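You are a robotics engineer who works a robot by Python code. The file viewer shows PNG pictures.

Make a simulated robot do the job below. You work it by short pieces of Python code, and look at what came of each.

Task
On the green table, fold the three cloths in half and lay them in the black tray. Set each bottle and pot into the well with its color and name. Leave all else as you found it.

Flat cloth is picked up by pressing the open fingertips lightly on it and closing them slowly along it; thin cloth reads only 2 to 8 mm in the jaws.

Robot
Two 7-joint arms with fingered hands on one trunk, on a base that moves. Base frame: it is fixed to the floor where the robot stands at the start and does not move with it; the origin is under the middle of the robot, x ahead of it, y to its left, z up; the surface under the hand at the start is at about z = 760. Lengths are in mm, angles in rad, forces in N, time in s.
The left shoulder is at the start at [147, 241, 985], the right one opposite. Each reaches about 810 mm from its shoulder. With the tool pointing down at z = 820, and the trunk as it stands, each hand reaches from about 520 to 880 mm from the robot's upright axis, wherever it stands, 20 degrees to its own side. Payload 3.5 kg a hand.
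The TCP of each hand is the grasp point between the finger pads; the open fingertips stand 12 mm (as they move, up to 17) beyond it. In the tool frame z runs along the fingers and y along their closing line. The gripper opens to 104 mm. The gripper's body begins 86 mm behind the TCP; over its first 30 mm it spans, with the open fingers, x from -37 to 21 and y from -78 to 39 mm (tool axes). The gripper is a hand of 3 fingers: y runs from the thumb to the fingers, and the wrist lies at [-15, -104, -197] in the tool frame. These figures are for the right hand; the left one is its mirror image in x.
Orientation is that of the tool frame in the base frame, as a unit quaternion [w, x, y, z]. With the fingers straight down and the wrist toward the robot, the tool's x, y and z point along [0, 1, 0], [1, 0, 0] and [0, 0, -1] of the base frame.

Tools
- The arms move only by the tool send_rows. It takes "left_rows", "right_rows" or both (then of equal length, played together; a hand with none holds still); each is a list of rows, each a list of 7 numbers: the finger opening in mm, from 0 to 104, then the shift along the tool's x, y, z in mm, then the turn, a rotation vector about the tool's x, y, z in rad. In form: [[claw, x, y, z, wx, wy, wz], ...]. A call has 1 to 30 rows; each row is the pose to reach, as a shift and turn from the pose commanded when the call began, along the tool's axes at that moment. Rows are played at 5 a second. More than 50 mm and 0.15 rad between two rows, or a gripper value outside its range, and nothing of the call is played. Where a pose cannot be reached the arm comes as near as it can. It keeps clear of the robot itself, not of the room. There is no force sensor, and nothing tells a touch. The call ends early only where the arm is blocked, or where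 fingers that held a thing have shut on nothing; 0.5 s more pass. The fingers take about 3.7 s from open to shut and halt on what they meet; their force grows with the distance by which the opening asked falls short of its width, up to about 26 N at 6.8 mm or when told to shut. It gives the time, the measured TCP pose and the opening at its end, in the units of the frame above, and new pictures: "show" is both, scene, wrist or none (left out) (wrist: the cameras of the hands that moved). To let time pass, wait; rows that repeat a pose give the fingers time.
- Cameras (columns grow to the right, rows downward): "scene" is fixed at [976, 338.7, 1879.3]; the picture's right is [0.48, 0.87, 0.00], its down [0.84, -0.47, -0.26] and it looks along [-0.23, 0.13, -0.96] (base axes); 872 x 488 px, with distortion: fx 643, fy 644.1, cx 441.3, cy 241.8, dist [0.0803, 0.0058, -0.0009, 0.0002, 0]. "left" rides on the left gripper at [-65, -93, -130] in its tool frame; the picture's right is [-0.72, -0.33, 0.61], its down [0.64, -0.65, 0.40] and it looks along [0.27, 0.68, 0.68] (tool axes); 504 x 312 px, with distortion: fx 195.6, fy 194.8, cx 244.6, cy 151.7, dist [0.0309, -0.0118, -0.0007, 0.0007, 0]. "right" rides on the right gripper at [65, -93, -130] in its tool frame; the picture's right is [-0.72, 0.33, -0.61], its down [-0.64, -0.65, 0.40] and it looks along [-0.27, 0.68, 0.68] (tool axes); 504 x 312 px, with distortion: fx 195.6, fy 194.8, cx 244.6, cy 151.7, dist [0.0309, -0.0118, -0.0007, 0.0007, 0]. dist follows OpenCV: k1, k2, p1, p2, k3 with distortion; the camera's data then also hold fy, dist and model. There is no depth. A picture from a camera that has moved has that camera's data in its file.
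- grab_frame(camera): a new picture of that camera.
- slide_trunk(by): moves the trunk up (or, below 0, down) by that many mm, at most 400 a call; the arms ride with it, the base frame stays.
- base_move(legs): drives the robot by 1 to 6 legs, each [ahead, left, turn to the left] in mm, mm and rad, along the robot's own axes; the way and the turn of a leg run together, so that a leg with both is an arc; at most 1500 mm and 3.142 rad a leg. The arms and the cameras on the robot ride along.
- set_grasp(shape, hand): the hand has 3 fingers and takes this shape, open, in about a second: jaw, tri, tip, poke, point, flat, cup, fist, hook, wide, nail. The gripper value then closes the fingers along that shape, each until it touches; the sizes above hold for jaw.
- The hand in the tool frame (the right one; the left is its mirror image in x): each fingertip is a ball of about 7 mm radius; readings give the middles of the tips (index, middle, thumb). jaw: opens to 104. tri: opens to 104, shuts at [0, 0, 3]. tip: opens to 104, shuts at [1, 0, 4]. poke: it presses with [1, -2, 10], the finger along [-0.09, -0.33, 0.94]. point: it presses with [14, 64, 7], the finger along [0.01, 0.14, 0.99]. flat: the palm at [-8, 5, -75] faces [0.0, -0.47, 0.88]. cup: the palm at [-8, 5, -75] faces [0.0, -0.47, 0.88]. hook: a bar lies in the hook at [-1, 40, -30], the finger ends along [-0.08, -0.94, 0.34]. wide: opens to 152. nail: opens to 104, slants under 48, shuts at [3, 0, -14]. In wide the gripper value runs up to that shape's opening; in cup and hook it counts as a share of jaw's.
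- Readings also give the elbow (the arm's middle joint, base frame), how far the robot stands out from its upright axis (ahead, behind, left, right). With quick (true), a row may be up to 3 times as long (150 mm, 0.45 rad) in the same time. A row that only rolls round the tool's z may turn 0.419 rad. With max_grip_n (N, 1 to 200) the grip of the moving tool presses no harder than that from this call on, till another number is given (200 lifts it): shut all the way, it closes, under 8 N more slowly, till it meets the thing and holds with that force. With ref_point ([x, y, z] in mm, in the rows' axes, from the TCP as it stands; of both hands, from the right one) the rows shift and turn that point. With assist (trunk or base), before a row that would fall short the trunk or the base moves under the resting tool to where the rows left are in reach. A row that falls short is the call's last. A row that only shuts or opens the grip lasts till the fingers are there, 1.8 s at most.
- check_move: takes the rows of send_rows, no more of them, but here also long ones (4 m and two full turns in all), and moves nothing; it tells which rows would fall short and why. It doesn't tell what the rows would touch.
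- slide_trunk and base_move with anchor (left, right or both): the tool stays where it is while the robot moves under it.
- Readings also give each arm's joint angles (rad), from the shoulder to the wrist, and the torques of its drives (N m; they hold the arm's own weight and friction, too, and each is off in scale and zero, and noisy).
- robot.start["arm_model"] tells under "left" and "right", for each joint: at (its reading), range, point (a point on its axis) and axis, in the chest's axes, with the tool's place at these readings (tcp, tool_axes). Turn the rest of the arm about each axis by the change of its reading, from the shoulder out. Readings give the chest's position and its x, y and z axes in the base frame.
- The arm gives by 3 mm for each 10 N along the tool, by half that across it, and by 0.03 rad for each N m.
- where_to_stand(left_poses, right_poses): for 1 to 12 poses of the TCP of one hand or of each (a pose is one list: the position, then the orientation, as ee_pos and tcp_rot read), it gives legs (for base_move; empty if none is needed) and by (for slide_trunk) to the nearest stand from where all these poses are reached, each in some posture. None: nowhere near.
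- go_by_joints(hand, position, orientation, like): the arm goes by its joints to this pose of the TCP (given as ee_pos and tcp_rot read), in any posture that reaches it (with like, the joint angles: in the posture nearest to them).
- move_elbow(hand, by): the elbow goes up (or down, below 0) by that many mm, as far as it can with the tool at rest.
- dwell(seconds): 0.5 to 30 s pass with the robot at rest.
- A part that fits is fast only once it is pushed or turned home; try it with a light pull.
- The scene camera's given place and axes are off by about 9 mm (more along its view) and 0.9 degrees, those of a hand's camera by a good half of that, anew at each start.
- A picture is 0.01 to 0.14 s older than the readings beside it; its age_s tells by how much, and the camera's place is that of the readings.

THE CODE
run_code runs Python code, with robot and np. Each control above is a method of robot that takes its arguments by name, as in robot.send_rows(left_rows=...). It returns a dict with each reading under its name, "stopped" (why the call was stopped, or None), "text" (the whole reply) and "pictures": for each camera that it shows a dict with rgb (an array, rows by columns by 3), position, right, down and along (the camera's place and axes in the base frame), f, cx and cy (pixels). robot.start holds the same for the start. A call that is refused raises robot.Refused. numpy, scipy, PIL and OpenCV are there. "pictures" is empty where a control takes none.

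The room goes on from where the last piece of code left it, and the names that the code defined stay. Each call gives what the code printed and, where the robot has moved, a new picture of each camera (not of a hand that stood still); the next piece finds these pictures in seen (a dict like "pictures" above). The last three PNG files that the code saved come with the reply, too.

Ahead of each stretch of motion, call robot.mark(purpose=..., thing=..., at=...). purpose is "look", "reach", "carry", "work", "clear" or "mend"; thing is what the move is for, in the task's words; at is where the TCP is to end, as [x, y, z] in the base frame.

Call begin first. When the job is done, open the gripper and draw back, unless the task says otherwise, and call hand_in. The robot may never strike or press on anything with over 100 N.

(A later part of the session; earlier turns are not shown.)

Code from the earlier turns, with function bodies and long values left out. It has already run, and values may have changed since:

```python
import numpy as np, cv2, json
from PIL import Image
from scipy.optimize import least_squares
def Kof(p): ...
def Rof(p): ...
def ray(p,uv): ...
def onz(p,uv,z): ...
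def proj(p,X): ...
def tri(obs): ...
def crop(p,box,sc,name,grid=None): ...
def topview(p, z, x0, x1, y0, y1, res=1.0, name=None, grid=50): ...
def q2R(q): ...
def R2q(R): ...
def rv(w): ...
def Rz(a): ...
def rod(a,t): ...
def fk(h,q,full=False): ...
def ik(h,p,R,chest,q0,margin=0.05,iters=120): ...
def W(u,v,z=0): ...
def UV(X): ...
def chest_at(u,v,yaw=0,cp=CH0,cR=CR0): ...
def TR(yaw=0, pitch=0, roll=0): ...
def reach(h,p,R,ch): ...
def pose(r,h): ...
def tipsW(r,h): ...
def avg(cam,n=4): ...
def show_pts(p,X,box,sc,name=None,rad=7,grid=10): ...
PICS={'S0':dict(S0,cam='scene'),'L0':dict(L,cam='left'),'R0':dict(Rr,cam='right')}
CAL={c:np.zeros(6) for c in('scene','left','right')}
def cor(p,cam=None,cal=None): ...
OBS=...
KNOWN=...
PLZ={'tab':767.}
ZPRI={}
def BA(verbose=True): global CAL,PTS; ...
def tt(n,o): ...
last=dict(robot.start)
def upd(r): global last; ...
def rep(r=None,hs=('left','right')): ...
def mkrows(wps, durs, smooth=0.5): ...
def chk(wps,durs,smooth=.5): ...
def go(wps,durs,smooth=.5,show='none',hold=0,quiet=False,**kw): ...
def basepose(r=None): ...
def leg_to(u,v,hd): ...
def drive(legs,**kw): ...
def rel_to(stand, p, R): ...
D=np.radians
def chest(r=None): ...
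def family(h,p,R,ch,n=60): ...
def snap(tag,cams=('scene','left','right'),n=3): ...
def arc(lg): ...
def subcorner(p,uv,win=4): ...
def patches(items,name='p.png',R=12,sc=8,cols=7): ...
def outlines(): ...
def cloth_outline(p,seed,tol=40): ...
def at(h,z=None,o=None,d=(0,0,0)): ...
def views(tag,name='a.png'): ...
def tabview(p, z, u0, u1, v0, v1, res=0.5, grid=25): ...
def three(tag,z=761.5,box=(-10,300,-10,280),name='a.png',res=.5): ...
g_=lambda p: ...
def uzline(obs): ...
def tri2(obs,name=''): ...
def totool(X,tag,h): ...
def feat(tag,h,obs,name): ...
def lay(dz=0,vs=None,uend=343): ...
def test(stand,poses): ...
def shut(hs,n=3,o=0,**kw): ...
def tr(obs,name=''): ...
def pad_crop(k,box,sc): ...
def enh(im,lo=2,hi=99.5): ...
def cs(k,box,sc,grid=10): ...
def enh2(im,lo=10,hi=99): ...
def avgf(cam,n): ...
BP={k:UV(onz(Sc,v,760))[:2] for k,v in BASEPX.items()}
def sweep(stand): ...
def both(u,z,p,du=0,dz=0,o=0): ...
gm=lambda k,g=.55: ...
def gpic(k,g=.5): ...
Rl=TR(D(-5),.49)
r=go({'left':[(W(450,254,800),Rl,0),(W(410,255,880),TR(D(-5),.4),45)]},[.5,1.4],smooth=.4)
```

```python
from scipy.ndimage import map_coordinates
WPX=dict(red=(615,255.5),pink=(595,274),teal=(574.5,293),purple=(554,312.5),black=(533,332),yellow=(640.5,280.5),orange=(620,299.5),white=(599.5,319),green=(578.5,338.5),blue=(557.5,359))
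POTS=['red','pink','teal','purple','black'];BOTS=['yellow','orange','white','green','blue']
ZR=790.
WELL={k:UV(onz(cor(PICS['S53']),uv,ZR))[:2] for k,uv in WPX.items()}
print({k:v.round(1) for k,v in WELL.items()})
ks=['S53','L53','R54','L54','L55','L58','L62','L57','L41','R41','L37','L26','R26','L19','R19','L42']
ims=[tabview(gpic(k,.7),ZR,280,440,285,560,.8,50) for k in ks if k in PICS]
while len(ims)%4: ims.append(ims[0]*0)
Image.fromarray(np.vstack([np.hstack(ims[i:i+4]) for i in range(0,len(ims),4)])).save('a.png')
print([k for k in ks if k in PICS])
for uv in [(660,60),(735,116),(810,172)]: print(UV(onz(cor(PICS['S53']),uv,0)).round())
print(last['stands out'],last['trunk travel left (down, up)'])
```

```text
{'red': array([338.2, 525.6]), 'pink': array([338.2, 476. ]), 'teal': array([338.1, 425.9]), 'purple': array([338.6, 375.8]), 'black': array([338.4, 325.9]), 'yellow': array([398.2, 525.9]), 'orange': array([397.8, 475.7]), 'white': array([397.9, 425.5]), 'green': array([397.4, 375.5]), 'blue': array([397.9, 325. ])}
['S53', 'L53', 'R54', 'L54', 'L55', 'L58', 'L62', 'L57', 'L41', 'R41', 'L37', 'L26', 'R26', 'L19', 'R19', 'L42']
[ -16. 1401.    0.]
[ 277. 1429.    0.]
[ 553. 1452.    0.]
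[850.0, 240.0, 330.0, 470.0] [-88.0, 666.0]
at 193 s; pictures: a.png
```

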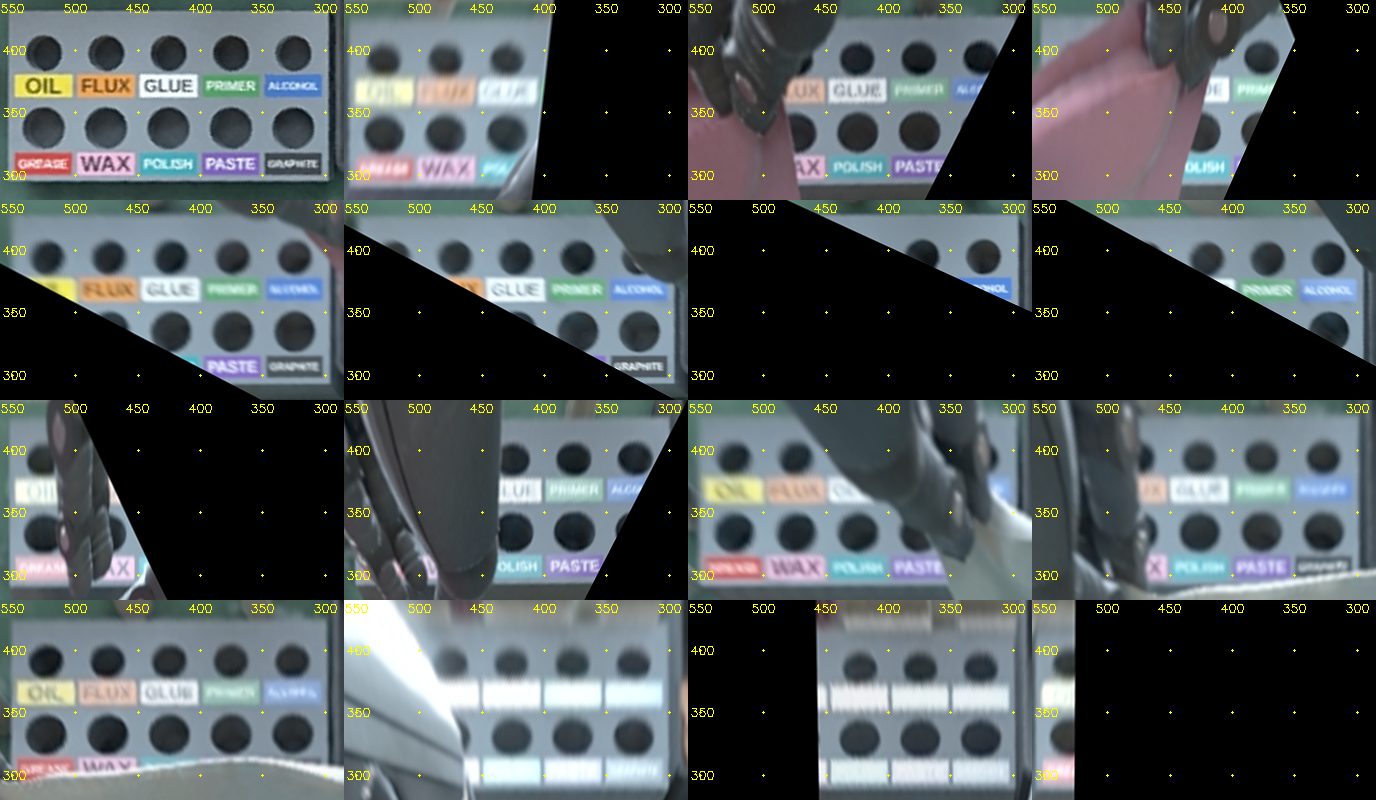

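```python
def lum(k): 
    return ((PICS[k]['rgb']/255.)**2.2).mean(2)
def circfit(k,c,z,r0,span=5,dark_in=True,it=3,im=None,ang=None):
    p=cor(PICS[k]);im=(PICS[k]['rgb']/255.).mean(2) if im is None else im;c=np.array(c,float);r=r0
    th=np.linspace(0,2*np.pi,48,endpoint=False) if ang is None else ang;d=np.c_[np.cos(th),np.sin(th)]
    for _ in range(it):
        rs=np.linspace(r-span,r+span,41);Q=c+d[:,None,:]*rs[None,:,None]
        X=np.array([W(a,b,z) for a,b in Q.reshape(-1,2)]);uv=proj(p,X)
        if uv.min()<1 or uv[:,0].max()>im.shape[1]-2 or uv[:,1].max()>im.shape[0]-2: return None
        I=map_coordinates(im,[uv[:,1],uv[:,0]],order=3).reshape(len(th),-1)
        g=np.gradient(I,axis=1)*(1 if dark_in else -1);g=np.clip(g,0,None)**3
        e=(g*rs).sum(1)/(g.sum(1)+1e-18);pts=c+d*e[:,None]
        s=least_squares(lambda x:np.linalg.norm(pts-x[:2],axis=1)-x[2],[*c,r],loss='soft_l1',f_scale=.3)
        c,r=s.x[:2],s.x[2]
    return c,r,float(np.std(s.fun)),float((I[:,-3:].mean(1)-I[:,:3].mean(1)).min())
for i,k in enumerate(POTS): WELL[k]=np.array([338.2,525.6-50*i])
for i,k in enumerate(BOTS): WELL[k]=np.array([398.,525.6-50*i])
ZR=786.5
WOBS={}
for k in ['S53','S62a','L53','R54','L54','L55','L58','L62','L57','L41','R41','L37','L26','R26','R19']:
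    out=[]
    for n in POTS+BOTS:
        f=circfit(k,WELL[n],ZR,17 if n in POTS else 14.5)
        if f is None or f[2]>.45 or f[3]<.06: continue
        WOBS.setdefault(n,[]).append((k,proj(cor(PICS[k]),W(*f[0],ZR)),.15 if k[0]=='S' else .3))
        out.append(f"{n[:3]} {(f[0]-WELL[n]).round(1)} r{f[1]:.1f}")
    print(k,'; '.join(out))
print(ZPRI,PLZ,len(KNOWN))
```

```text
S53 red [-0.2  1.1] r16.8; pin [-0.7  1.1] r17.1; tea [-0.4  0.9] r16.9; pur [-0.3  0.8] r16.9; ora [-0.1  0.9] r14.3; gre [-0.   0.6] r14.4; blu [-0.2  0.5] r14.3
S62a red [-0.3  1.1] r16.8; pin [-0.7  1.1] r17.1; tea [-0.4  0.9] r16.9; pur [-0.3  0.8] r16.9; ora [-0.1  0.9] r14.3; gre [-0.1  0.6] r14.4
L53 red [0.2 0.5] r16.2; pin [0.3 0.4] r16.3; tea [0.6 0.3] r16.2; yel [0.2 0.8] r13.6; ora [0.8 0.6] r13.7; whi [0.6 0.4] r13.6
R54 tea [-0.2 -1.3] r16.6; pur [ 0.4 -1.5] r16.7; whi [-1.2 -0.8] r14.2; gre [-0.3 -0.7] r14.0
L54 
L55 pur [-1.  1.] r16.5; bla [-0.8  0.7] r16.5; ora [-0.9  1.3] r13.7; gre [-0.4  1. ] r13.8; blu [-0.3  0.8] r13.8
L58 bla [-0.7  1.1] r16.7; gre [-0.3  1.4] r14.0
L62 blu [-0.5  0.7] r14.2
L57 gre [-0.2  1.4] r14.0; blu [-0.2  1.2] r14.0
L41 
R41 pur [ 1.7 -1.5] r16.7; gre [ 0.8 -0.8] r14.2
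L37 red [-0.8  1.5] r15.9; pin [-1.  1.] r16.1; tea [-0.6  1. ] r16.2; yel [-0.9  1.4] r13.5; ora [-0.5  1.3] r13.6
L26 tea [-0.1  1. ] r16.2; pur [0.2 0.7] r16.2; bla [0.4 0.5] r16.2; whi [-0.2  1.2] r13.8; gre [0.2 0.9] r13.7; blu [0.5 0.6] r13.6
R26 red [-2.   0.7] r16.5; pin [-2.1  0.7] r16.6; tea [-1.8  0.7] r16.5; pur [-2.   0.5] r16.6; ora [-2.8  0.7] r13.9; gre [-2.4  0.8] r13.9; blu [-2.4  1. ] r13.9
R19 tea [-0.4  0.1] r16.6; bla [-0.4  0.3] r16.5
{} {'tab': np.float64(761.5438666838322)} 6
at 193 s; pictures: none, as the robot has not moved
```

```python
a=crop(gm('R53',.7),(150,0,270,130),7,None,10);b=crop(gm('R50',.7),(140,0,260,130),7,None,10)
Image.fromarray(np.hstack([a,b])).save('a.png')
a=crop(gm('L50',.7),(140,20,270,130),7,None,10);b=crop(gm('L54',.7),(240,70,350,180),7,None,10)
Image.fromarray(np.hstack([a,b])).save('b.png')
a=crop(gm('R54',.7),(275,230,345,290),8,None,10);b=crop(gm('L62',.7),(150,245,220,305),8,None,10);c=crop(gm('L61',.7),(90,200,210,312),4,None,10)
c=np.pad(c,((0,480-c.shape[0]),(0,0),(0,0)))
Image.fromarray(np.hstack([a,b,c])).save('c.png')
```

```text
at 193 s; pictures: a.png, b.png, c.png
```

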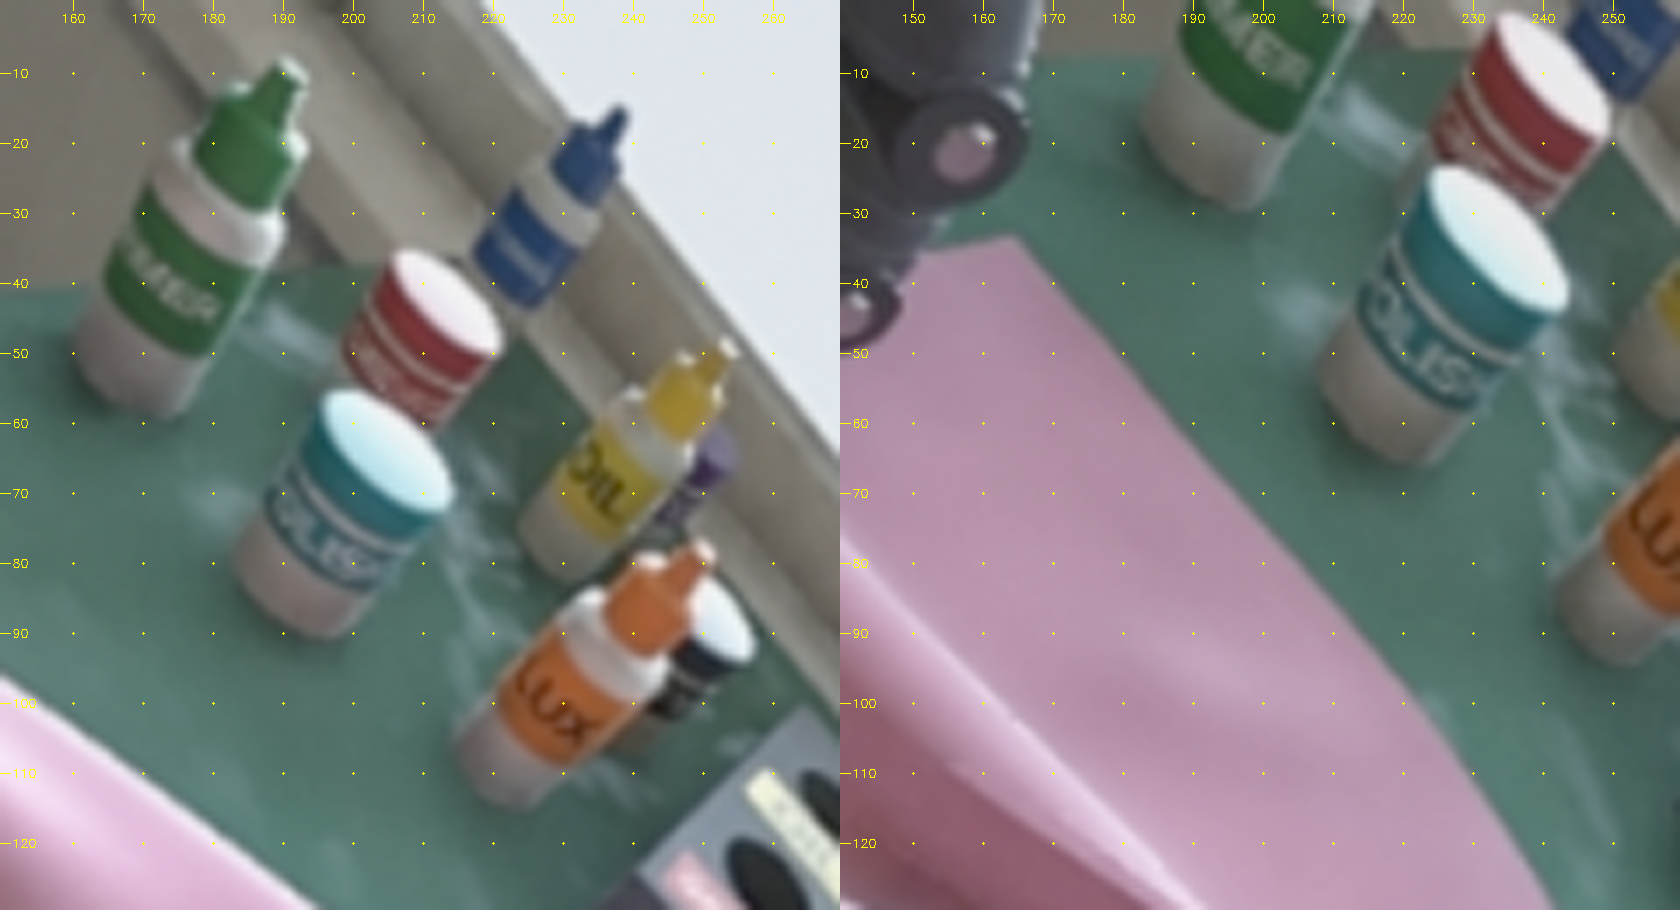

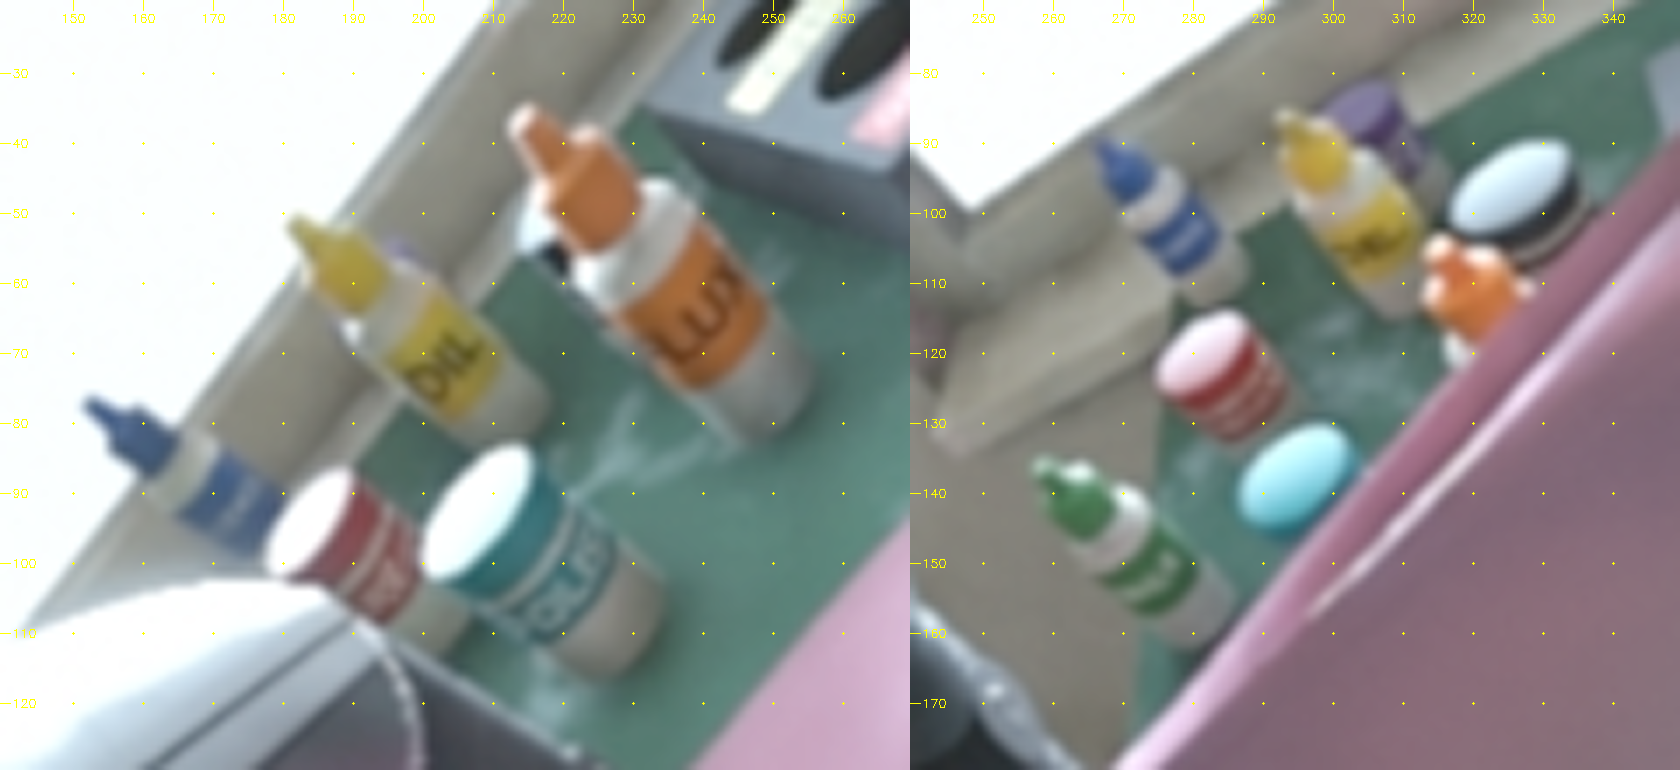

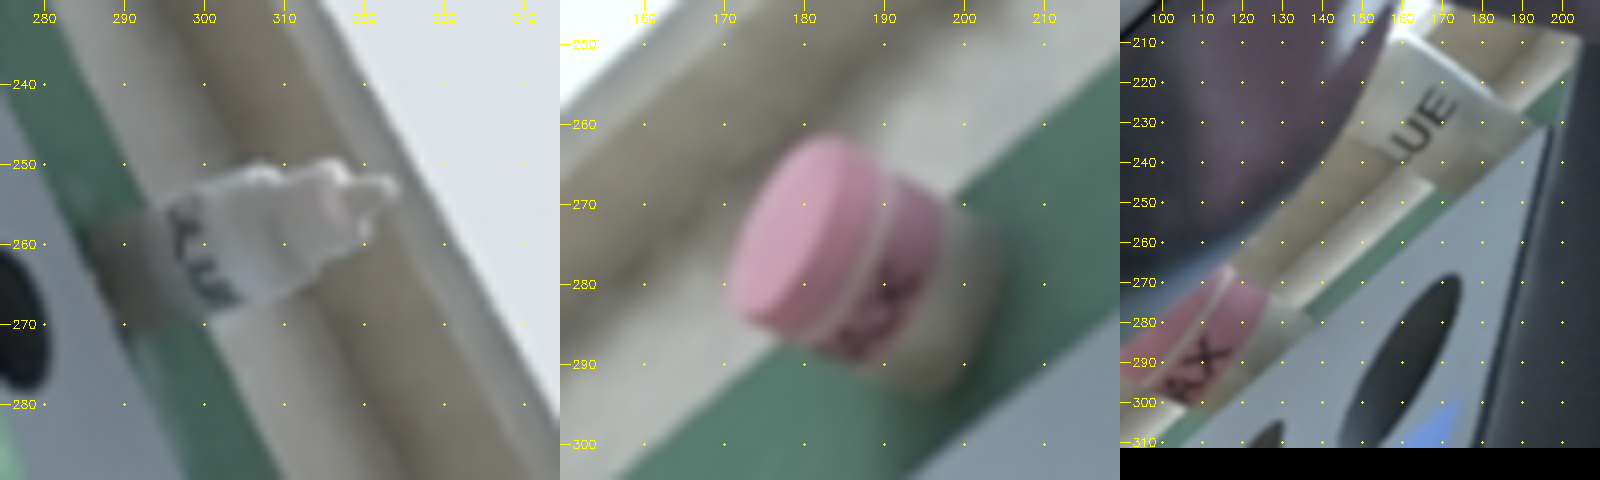

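```python
IT={}
IT['green']=tr([('R53',(191.2,9.5)),('L54',(258.6,136)),('S62a',(691.8,165.8))],'green')
IT['blue']=tr([('R53',(238,15.3)),('L50',(152.5,77.2)),('L54',(266.8,89.6)),('S62a',(769,237))],'blue')
IT['yellow']=tr([('R53',(253.7,49)),('L50',(182,51.3)),('L54',(293.2,86)),('S62a',(708,240.5))],'yellow')
IT['orange']=tr([('R53',(250,78)),('L50',(214.3,35.7)),('L54',(315,104.3)),('S62a',(645,213.3))],'orange')
IT['white']=tr([('R54',(323.2,252.5)),('S62a',(617,382.5))],'white')
IT['teal']=tr([('R53',(205,64)),('R50',(233.7,33.7)),('L50',(207.7,92.5)),('L54',(294.7,137.5)),('S62a',(658,191.8))],'teal')
IT['red']=tr([('R53',(213.3,42.8)),('L50',(184,94)),('L54',(281.2,120)),('S62a',(703.2,209.2))],'red')
IT['black']=tr([('L54',(325.3,96.3)),('S62a',(662.2,248))],'black')
IT['pink']=tr([('L62',(177.5,273)),('S62a',(657.8,340))],'pink')
print(UV(onz(cor(PICS['S62a']),(719.3,265.3),803)))
```

```text
green [314.5 719.4 839. ] [array([0.5, 0.5]), array([-0.1,  0.2]), array([ 0.2, -0.2])]
blue [485.  719.8 837.1] [array([0.9, 0.3]), array([0.3, 0. ]), array([-0.1,  0.7]), array([ 0.6, -0.3])]
yellow [422.9 640.3 837.8] [array([0.2, 0.4]), array([-0.4, -0.4]), array([-0.1,  0.5]), array([0.2, 0.1])]
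orange [320.4 596.5 840. ] [array([0.7, 0. ]), array([-0.1,  0.3]), array([-0.4,  0.6]), array([-0.2,  0.3])]
white [482.6 358.8 840.7] [array([-0. , -0.2]), array([-0.1,  0.1])]
teal [307.9 659.2 802.7] [array([0.4, 0.1]), array([-0.3,  0.1]), array([ 0.3, -0. ]), array([-0.8,  0.1]), array([-0.3,  0.4])]
red [382.2 693.8 802.4] [array([ 0.5, -0.2]), array([0.2, 0.2]), array([-0.3,  0.3]), array([-0.2,  0.3])]
black [382.8 589.9 803.5] [array([-0.1,  0. ]), array([-0. ,  0.1])]
pink [484.8 468.8 803. ] [array([ 0.3, -0.4]), array([ 0. , -0.4])]
[467.6289489  639.09360015 803.        ]
at 193 s; pictures: none, as the robot has not moved
```

```python
ZT=760.
PROF={'pot':[(0,15),(34,15),(34,16),(43,16)],'bot':[(0,12.5),(50,12.5),(55,9),(67,9),(67,4),(79,2.3)]}
IT['purple']=np.array([467.6,639.1,803.])
for n in BOTS: 
    pass
def overlay(k,box,sc,items,g=.7,circles=()):
    im=crop(gm(k,g),box,sc,None);p=cor(PICS[k]);th=np.linspace(0,2*np.pi,40)
    def dr(c,z,r,col):
        uv=proj(p,[W(c[0]+r*np.cos(t),c[1]+r*np.sin(t),z) for t in th]);q=((uv-np.array(box[:2])+.5)*sc-.5)
        if np.abs(q).max()<1e4: cv2.polylines(im,[(q*16).round().astype(np.int32)],False,col,1,cv2.LINE_AA,4)
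    for kind,c,z0 in items:
        for h,r in PROF[kind]: dr(c,z0+h,r,(255,0,0))
    for c,z,r in circles: dr(c,z,r,(0,255,255))
    return im
its=[('pot' if n in POTS else 'bot',IT[n][:2],ZT) for n in IT]
Image.fromarray(overlay('S62a',(615,155,785,290),9,its)).save('a.png')
Image.fromarray(np.hstack([overlay('R53',(150,0,270,130),7,its),overlay('L50',(140,10,270,140),7,its)])).save('b.png')
Image.fromarray(np.hstack([overlay('S62a',(585,320,680,405),8,its),overlay('L62',(140,227,225,312),8,its)])).save('c.png')
```

```text
at 193 s; pictures: a.png, b.png, c.png
```

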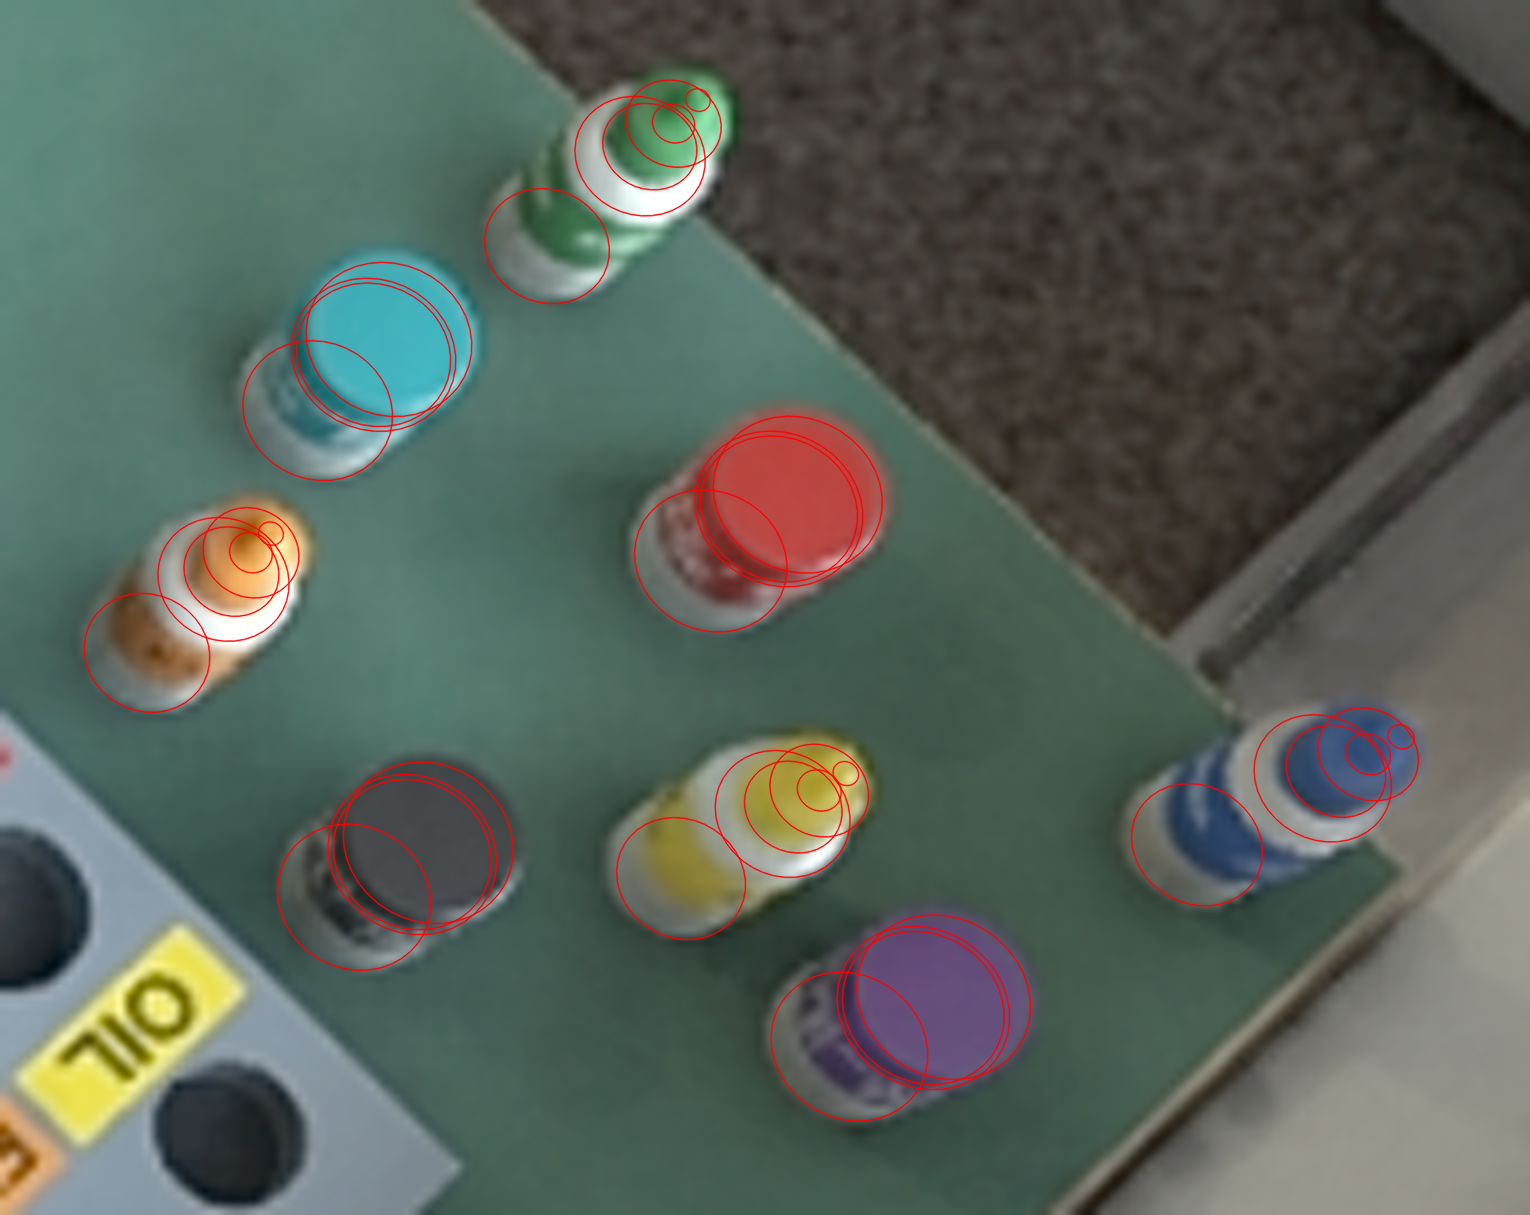

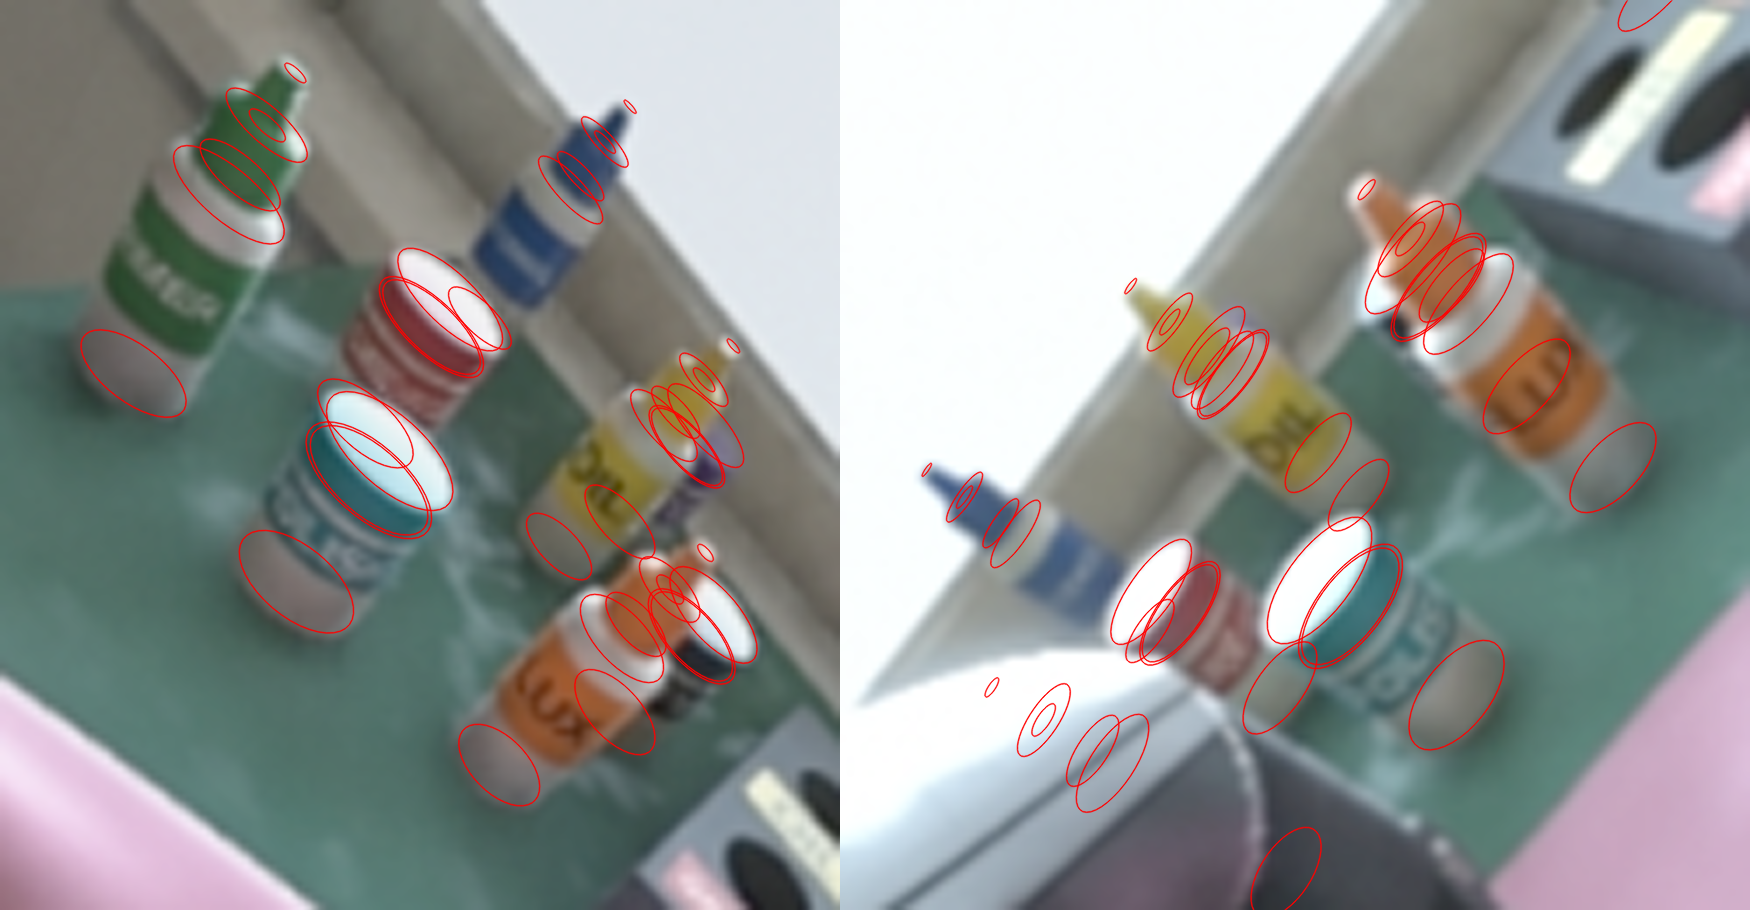

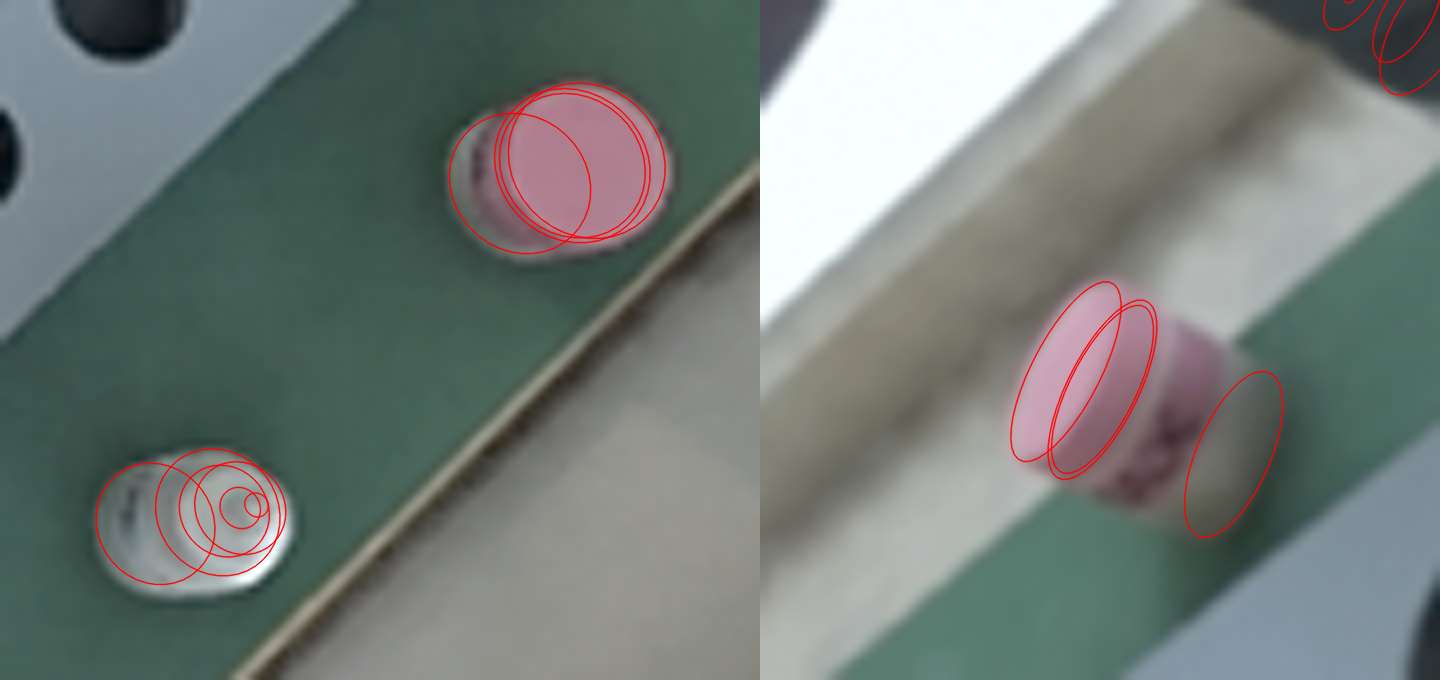

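```python
PROF={'pot':[(0,15.6),(34,16.3),(43,16.3)],'bot':[(0,13),(52,13),(55,9.3),(69,9.3),(79,2.3)]}
for i,k in enumerate(POTS): WELL[k]=np.array([337.8,526.5-50*i])
for i,k in enumerate(BOTS): WELL[k]=np.array([397.8,526.5-50*i])
print([ (np.round(j['range'],2).tolist()) for j in robot.start['arm_model']['left']['joints']] if 'joints' in robot.start['arm_model']['left'] else robot.start['arm_model']['left'].keys())
PS=[('blue',485,720,808),('blue',485,720,900),('pink',485,469,800),('pink',485,469,890),('white',483,359,808),('white',483,359,900),('teal',308,659,800),('green',314,719,808),('wbk',338,326,803),('wbl',398,326,811),('wbl',398,326,900),('wred',338,526,803)]
for st in [(-290,400,D(0)),(-290,380,D(10)),(-300,350,D(10)),(-280,400,D(10)),(-300,430,D(0))]:
    ch=chest_at(*st);print(st[:2],round(np.degrees(st[2])))
    for n,u,v,z in PS:
        q,e,a,pts=reach('left',W(u,v,z),TR(D(-5),0),ch)
        print(f"   {n:6s}{z} err {int(e+300*a):3d} el {UV(pts[3]).round().astype(int)} q {np.round(q,2)}")
```

```text
dict_keys(['at', 'range', 'point', 'axis', 'slides', 'tcp', 'tool_axes', 'A', 'P', 'Rt'])
(-290, 400) 0
   blue  808 err   0 el [112 805 967] q [ 1.83  0.66 -1.27  1.01  1.22 -1.1   0.26]
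   blue  900 err   0 el [ 120  790 1011] q [ 2.    0.6  -1.22  0.91  1.24 -1.27  0.19]
   pink  800 err   0 el [159 660 968] q [ 1.86  0.16 -1.34  0.92  0.97 -1.19  0.71]
   pink  890 err   0 el [ 159  646 1016] q [ 2.01  0.11 -1.28  0.82  1.05 -1.31  0.62]
   white 808 err   0 el [131 511 994] q [ 1.94 -0.35 -1.29  0.23  0.98 -1.07  0.56]
   white 900 err  11 el [ 125  510 1042] q [ 2.13 -0.35 -1.45  0.2   1.25 -1.17  0.51]
   teal  800 err   0 el [ 24 892 958] q [ 1.72  1.07 -1.27  2.05  1.03 -1.3   0.9 ]
   green 808 err   0 el [ -9 912 965] q [ 1.73  1.2  -1.25  1.97  1.14 -1.21  0.72]
   wbk   803 err   0 el [158 616 957] q [ 1.83  0.01 -1.38  1.43  0.81 -1.55  1.26]
   wbl   811 err   0 el [156 590 971] q [ 1.87 -0.07 -1.37  1.09  0.85 -1.4   1.07]
   wbl   900 err   0 el [ 152  578 1022] q [ 2.04 -0.12 -1.29  1.    0.96 -1.49  0.97]
   wred  803 err   0 el [114 798 951] q [ 1.78  0.64 -1.32  1.88  0.91 -1.47  1.11]
(-290, 380) 10
   blue  808 err   0 el [103 730 984] q [ 1.9   0.21 -1.24  0.46  1.29 -1.03 -0.04]
   blue  900 err   7 el [ 104  710 1037] q [ 2.11  0.04 -1.22  0.08  1.37 -1.14 -0.24]
   pink  800 err  40 el [105 562 994] q [ 1.92 -0.3  -1.35  0.28  1.13 -1.01  0.37]
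   pink  890 err  24 el [ 110  596 1029] q [ 2.1  -0.35 -1.3   0.08  1.23 -1.11  0.24]
   white 808 err  59 el [105 561 985] q [ 2.   -0.35 -1.7   0.47  1.32 -0.96  0.72]
   white 900 err  66 el [  99  560 1046] q [ 2.11 -0.35 -1.45  0.45  1.21 -1.12  0.64]
   teal  800 err   0 el [  6 874 952] q [ 1.76  0.79 -1.3   1.86  1.03 -1.28  0.81]
   green 808 err   0 el [-20 894 958] q [ 1.77  0.9  -1.28  1.78  1.13 -1.21  0.63]
   wbk   803 err   0 el [113 599 964] q [ 1.85 -0.22 -1.4   1.19  0.83 -1.43  1.13]
   wbl   811 err   4 el [ 105  561 1000] q [ 1.99 -0.35 -1.57  0.76  1.11 -1.18  0.95]
   wbl   900 err  14 el [  95  559 1061] q [ 2.16 -0.35 -1.5   0.71  1.23 -1.27  0.87]
   wred  803 err   0 el [ 82 779 952] q [ 1.8   0.39 -1.34  1.67  0.92 -1.4   0.99]
(-300, 350) 10
   blue  808 err  14 el [102 666 995] q [ 1.93  0.24 -1.42  0.4   1.5  -0.98 -0.12]
   blue  900 err  25 el [  97  662 1043] q [ 2.06  0.22 -1.3   0.38  1.41 -1.15 -0.12]
   pink  800 err  12 el [105 580 986] q [ 1.94 -0.33 -1.44  0.1   1.32 -0.96  0.21]
   pink  890 err  23 el [ 101  578 1028] q [ 2.1  -0.34 -1.29  0.08  1.24 -1.1   0.18]
   white 808 err  47 el [ 95 531 992] q [ 1.96 -0.35 -1.57  0.4   1.24 -0.97  0.6 ]
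   white 900 err  57 el [  90  530 1039] q [ 2.13 -0.35 -1.57  0.38  1.38 -1.07  0.54]
   teal  800 err   0 el [-14 852 953] q [ 1.76  0.83 -1.29  1.79  1.08 -1.23  0.71]
   green 808 err   0 el [-35 868 959] q [ 1.77  0.92 -1.27  1.69  1.18 -1.17  0.52]
   wbk   803 err   0 el [105 595 962] q [ 1.84 -0.14 -1.39  1.24  0.85 -1.42  1.1 ]
   wbl   811 err   0 el [ 99 548 978] q [ 1.89 -0.3  -1.36  0.79  0.91 -1.25  0.85]
   wbl   900 err   0 el [  91  531 1034] q [ 2.09 -0.35 -1.31  0.65  1.06 -1.33  0.75]
   wred  803 err   0 el [ 63 766 952] q [ 1.8   0.45 -1.33  1.65  0.95 -1.35  0.92]
(-280, 400) 10
   blue  808 err   0 el [105 773 975] q [ 1.88  0.29 -1.27  0.69  1.24 -1.06  0.13]
   blue  900 err   0 el [ 111  748 1028] q [ 2.05  0.2  -1.21  0.51  1.27 -1.2   0.03]
   pink  800 err   1 el [115 581 991] q [ 1.95 -0.35 -1.47  0.25  1.24 -1.    0.4 ]
   pink  890 err  11 el [ 110  580 1037] q [ 2.13 -0.35 -1.56  0.23  1.45 -1.11  0.36]
   white 808 err  65 el [115 582 982] q [ 2.   -0.35 -1.66  0.52  1.24 -0.99  0.8 ]
   white 900 err  73 el [ 108  580 1049] q [ 2.11 -0.35 -1.46  0.5   1.2  -1.14  0.71]
   teal  800 err   0 el [ 22 889 951] q [ 1.76  0.76 -1.3   1.91  1.01 -1.32  0.88]
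   green 808 err   0 el [ -7 912 957] q [ 1.77  0.89 -1.28  1.84  1.1  -1.25  0.71]
   wbk   803 err   0 el [120 603 965] q [ 1.85 -0.28 -1.4   1.16  0.82 -1.45  1.15]
   wbl   811 err  30 el [115 581 983] q [ 2.05 -0.35 -1.69  0.8   1.21 -1.15  1.05]
   wbl   900 err  35 el [ 101  579 1072] q [ 2.15 -0.35 -1.47  0.74  1.19 -1.3   0.94]
   wred  803 err   0 el [ 97 789 952] q [ 1.8   0.35 -1.35  1.7   0.91 -1.43  1.05]
(-300, 430) 0
   blue  808 err   0 el [114 814 968] q [ 1.84  0.58 -1.28  0.97  1.19 -1.1   0.3 ]
   blue  900 err   0 el [ 121  798 1014] q [ 2.01  0.53 -1.22  0.86  1.22 -1.27  0.22]
   pink  800 err   0 el [149 646 973] q [ 1.88  0.01 -1.33  0.72  0.97 -1.15  0.66]
   pink  890 err   0 el [ 145  627 1024] q [ 2.04 -0.05 -1.27  0.57  1.05 -1.26  0.54]
   white 808 err  27 el [121 540 993] q [ 1.97 -0.35 -1.57  0.29  1.21 -1.02  0.66]
   white 900 err  37 el [ 115  540 1039] q [ 2.14 -0.35 -1.57  0.27  1.33 -1.13  0.6 ]
   teal  800 err   0 el [ 38 904 954] q [ 1.74  0.97 -1.28  2.02  1.   -1.35  0.96]
   green 808 err   0 el [  6 928 962] q [ 1.74  1.11 -1.26  1.96  1.09 -1.26  0.78]
   wbk   803 err   0 el [144 612 962] q [ 1.84 -0.1  -1.39  1.26  0.81 -1.51  1.22]
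   wbl   811 err   0 el [136 578 977] q [ 1.89 -0.22 -1.37  0.86  0.86 -1.34  1.  ]
   wbl   900 err   0 el [ 128  564 1029] q [ 2.06 -0.27 -1.28  0.74  0.96 -1.42  0.89]
   wred  803 err   0 el [119 800 951] q [ 1.79  0.53 -1.33  1.8   0.9  -1.48  1.12]
at 193 s; pictures: none, as the robot has not moved
```

```python
PS=[('blue',485,720,808,-5),('blue',485,720,890,-5),('pink',485,469,800,-10),('white',483,359,808,-15),('white',483,359,870,-15),('teal',308,659,800,-5),('green',314,719,808,-10),('wbk',338,326,803,-8),('wbl',398,326,811,-8),('wbl',398,326,900,-8)]
for st in [(-280,370,D(-2)),(-275,385,D(-3)),(-285,360,D(-2))]:
    ch=chest_at(*st);print(st[:2],round(np.degrees(st[2])))
    for n,u,v,z,y in PS:
        q,e,a,pts=reach('left',W(u,v,z),TR(D(y),0),ch)
        print(f"   {n:6s}{z} err {int(e+300*a):3d} el {UV(pts[3]).round().astype(int)} q {np.round(q,2)}")
print(robot.start['arm_model']['left']['range'])
Image.fromarray(np.hstack([tabview(gpic(k,.7),850,-300,100,740,1140,.8,50) for k in('S62a','L54','R54')])).save('a.png')
```

```text
(-280, 370) -2
   blue  808 err   0 el [110 796 966] q [ 1.82  0.81 -1.26  1.09  1.25 -1.1   0.23]
   blue  890 err   0 el [ 119  785 1001] q [ 1.96  0.76 -1.21  1.02  1.27 -1.27  0.17]
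   pink  800 err   0 el [169 677 962] q [ 1.83  0.37 -1.33  1.14  1.01 -1.19  0.66]
   white 808 err   0 el [178 585 973] q [ 1.87  0.06 -1.33  0.87  1.01 -1.17  0.61]
   white 870 err   0 el [ 177  576 1006] q [ 1.98  0.03 -1.29  0.81  1.07 -1.25  0.55]
   teal  800 err   0 el [  7 878 965] q [ 1.7   1.24 -1.25  2.1   1.08 -1.24  0.84]
   green 808 err   0 el [-27 892 974] q [ 1.7   1.37 -1.24  1.97  1.27 -1.11  0.51]
   wbk   803 err   0 el [176 625 952] q [ 1.81  0.19 -1.37  1.63  0.83 -1.57  1.26]
   wbl   811 err   0 el [178 605 964] q [ 1.85  0.13 -1.36  1.34  0.87 -1.44  1.08]
   wbl   900 err   0 el [ 177  595 1014] q [ 2.01  0.09 -1.28  1.26  0.99 -1.54  1.  ]
(-275, 385) -3
   blue  808 err   0 el [114 814 965] q [ 1.81  0.85 -1.26  1.18  1.23 -1.11  0.3 ]
   blue  890 err   0 el [123 804 999] q [ 1.95  0.8  -1.21  1.11  1.25 -1.28  0.24]
   pink  800 err   0 el [179 688 961] q [ 1.83  0.38 -1.33  1.19  1.   -1.21  0.71]
   white 808 err   0 el [187 594 972] q [ 1.87  0.07 -1.34  0.91  0.99 -1.18  0.66]
   white 870 err   0 el [ 186  586 1006] q [ 1.98  0.04 -1.29  0.85  1.06 -1.27  0.6 ]
   teal  800 err   0 el [ 18 889 965] q [ 1.7   1.25 -1.25  2.15  1.06 -1.26  0.9 ]
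   green 808 err   0 el [-19 905 975] q [ 1.7   1.39 -1.24  2.03  1.24 -1.12  0.57]
   wbk   803 err   0 el [186 627 952] q [ 1.81  0.18 -1.37  1.64  0.83 -1.59  1.28]
   wbl   811 err   0 el [187 609 964] q [ 1.85  0.12 -1.36  1.35  0.86 -1.45  1.11]
   wbl   900 err   0 el [ 186  599 1014] q [ 2.01  0.08 -1.28  1.27  0.98 -1.56  1.02]
(-285, 360) -2
   blue  808 err   0 el [108 783 967] q [ 1.82  0.79 -1.25  1.03  1.27 -1.09  0.17]
   blue  890 err   0 el [ 117  771 1003] q [ 1.97  0.74 -1.2   0.95  1.28 -1.26  0.12]
   pink  800 err   0 el [164 670 962] q [ 1.83  0.38 -1.32  1.12  1.03 -1.18  0.62]
   white 808 err   0 el [173 580 973] q [ 1.87  0.08 -1.33  0.86  1.02 -1.16  0.59]
   white 870 err   0 el [ 172  571 1007] q [ 1.98  0.04 -1.28  0.8   1.08 -1.24  0.53]
   teal  800 err   0 el [ -1 869 966] q [ 1.7   1.26 -1.25  2.07  1.1  -1.22  0.81]
   green 808 err   0 el [-32 882 974] q [ 1.7   1.37 -1.24  1.93  1.29 -1.1   0.47]
   wbk   803 err   0 el [171 623 952] q [ 1.81  0.22 -1.37  1.64  0.84 -1.56  1.24]
   wbl   811 err   0 el [173 603 964] q [ 1.85  0.15 -1.36  1.35  0.87 -1.42  1.06]
   wbl   900 err   0 el [ 172  592 1013] q [ 2.    0.11 -1.28  1.27  0.99 -1.53  0.98]
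[[-1.15192, 2.96706], [-0.40143, 2.56563], [-2.56563, 2.56563], [0.03491, 2.51327], [-2.86234, 2.86234], [-2.00713, 2.00713], [-3.00197, 3.00197]]
at 193 s; pictures: a.png
```

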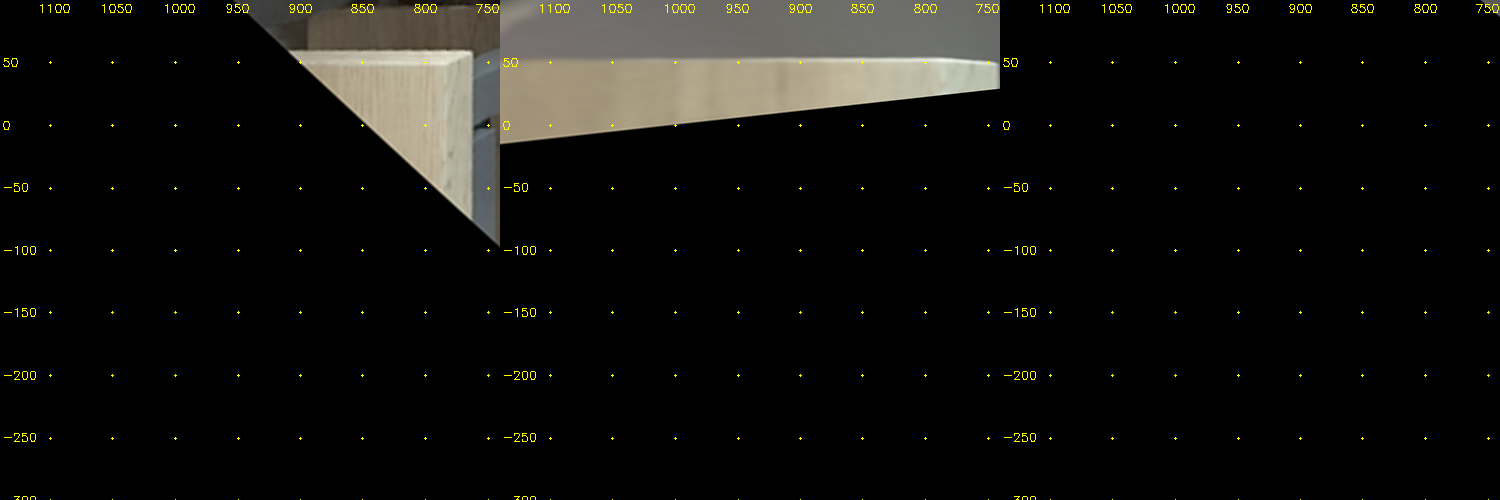

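```python
for z in (700,760,850,950,1050):
    print(z,[UV(onz(cor(PICS['S62a']),uv,z)).round()[:2] for uv in [(290,160),(330,128),(240,183)]])
print(UV(np.array(last['chest position'])).round(),np.round(last['chest axes'],2))
crop(PICS['S53'],(80,0,420,280),3,'a.png')
st=(-290,348,D(0))
ch=chest_at(*st)
for n,u,v,z,y in PS:
    q,e,a,pts=reach('left',W(u,v,z),TR(D(y),0),ch)
    print(f"   {n:6s}{z} err {int(e+300*a):3d} el {UV(pts[3]).round().astype(int)} q {np.round(q,2)}")
for u,v,z,y in [(230,100,900,15),(200,100,900,20),(230,140,900,25)]:
    q,e,a,pts=reach('right',W(u,v,z),TR(D(y),0.2),ch)
    print(f"   park {int(e+300*a):3d} el {UV(pts[3]).round().astype(int)} q {np.round(q,2)}")
```

```text
700 [array([-222.,  223.]), array([-223.,  325.]), array([-249.,  122.])]
760 [array([-194.,  218.]), array([-195.,  314.]), array([-219.,  121.])]
850 [array([-152.,  209.]), array([-153.,  298.]), array([-175.,  121.])]
950 [array([-106.,  200.]), array([-106.,  280.]), array([-126.,  120.])]
1050 [array([-59., 190.]), array([-60., 262.]), array([-78., 119.])]
[-263.  257.  994.] [[ 0.92  0.16 -0.36]
 [-0.18  0.98  0.  ]
 [ 0.35  0.06  0.93]]
   blue  808 err   0 el [105 762 970] q [ 1.84  0.7  -1.25  0.9   1.3  -1.08  0.09]
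   blue  890 err   0 el [ 114  749 1009] q [ 1.99  0.65 -1.21  0.8   1.3  -1.24  0.03]
   pink  800 err   0 el [152 655 964] q [ 1.84  0.31 -1.32  1.02  1.05 -1.15  0.56]
   white 808 err   0 el [159 562 976] q [ 1.88  0.   -1.32  0.74  1.05 -1.12  0.51]
   white 870 err   0 el [ 157  551 1010] q [ 1.99 -0.03 -1.27  0.67  1.1  -1.21  0.44]
   teal  800 err   0 el [ -9 860 963] q [ 1.71  1.2  -1.26  2.01  1.11 -1.21  0.76]
   green 808 err   0 el [-37 872 970] q [ 1.71  1.3  -1.24  1.86  1.3  -1.1   0.42]
   wbk   803 err   0 el [157 620 953] q [ 1.81  0.2  -1.37  1.6   0.85 -1.52  1.2 ]
   wbl   811 err   0 el [160 596 965] q [ 1.85  0.12 -1.36  1.29  0.89 -1.39  1.02]
   wbl   900 err   0 el [ 159  585 1015] q [ 2.01  0.08 -1.28  1.21  1.   -1.5   0.93]
   park   0 el [ -46 -179  997] q [ 1.96  1.34 -1.22  2.41  1.23 -1.25  0.88]
   park   6 el [ -73 -187  997] q [ 1.96  1.43 -1.19  2.46  1.34 -1.19  0.77]
   park   0 el [ -22 -170  997] q [ 1.96  1.25 -1.22  2.38  1.28 -1.18  0.78]
at 193 s; pictures: a.png
```

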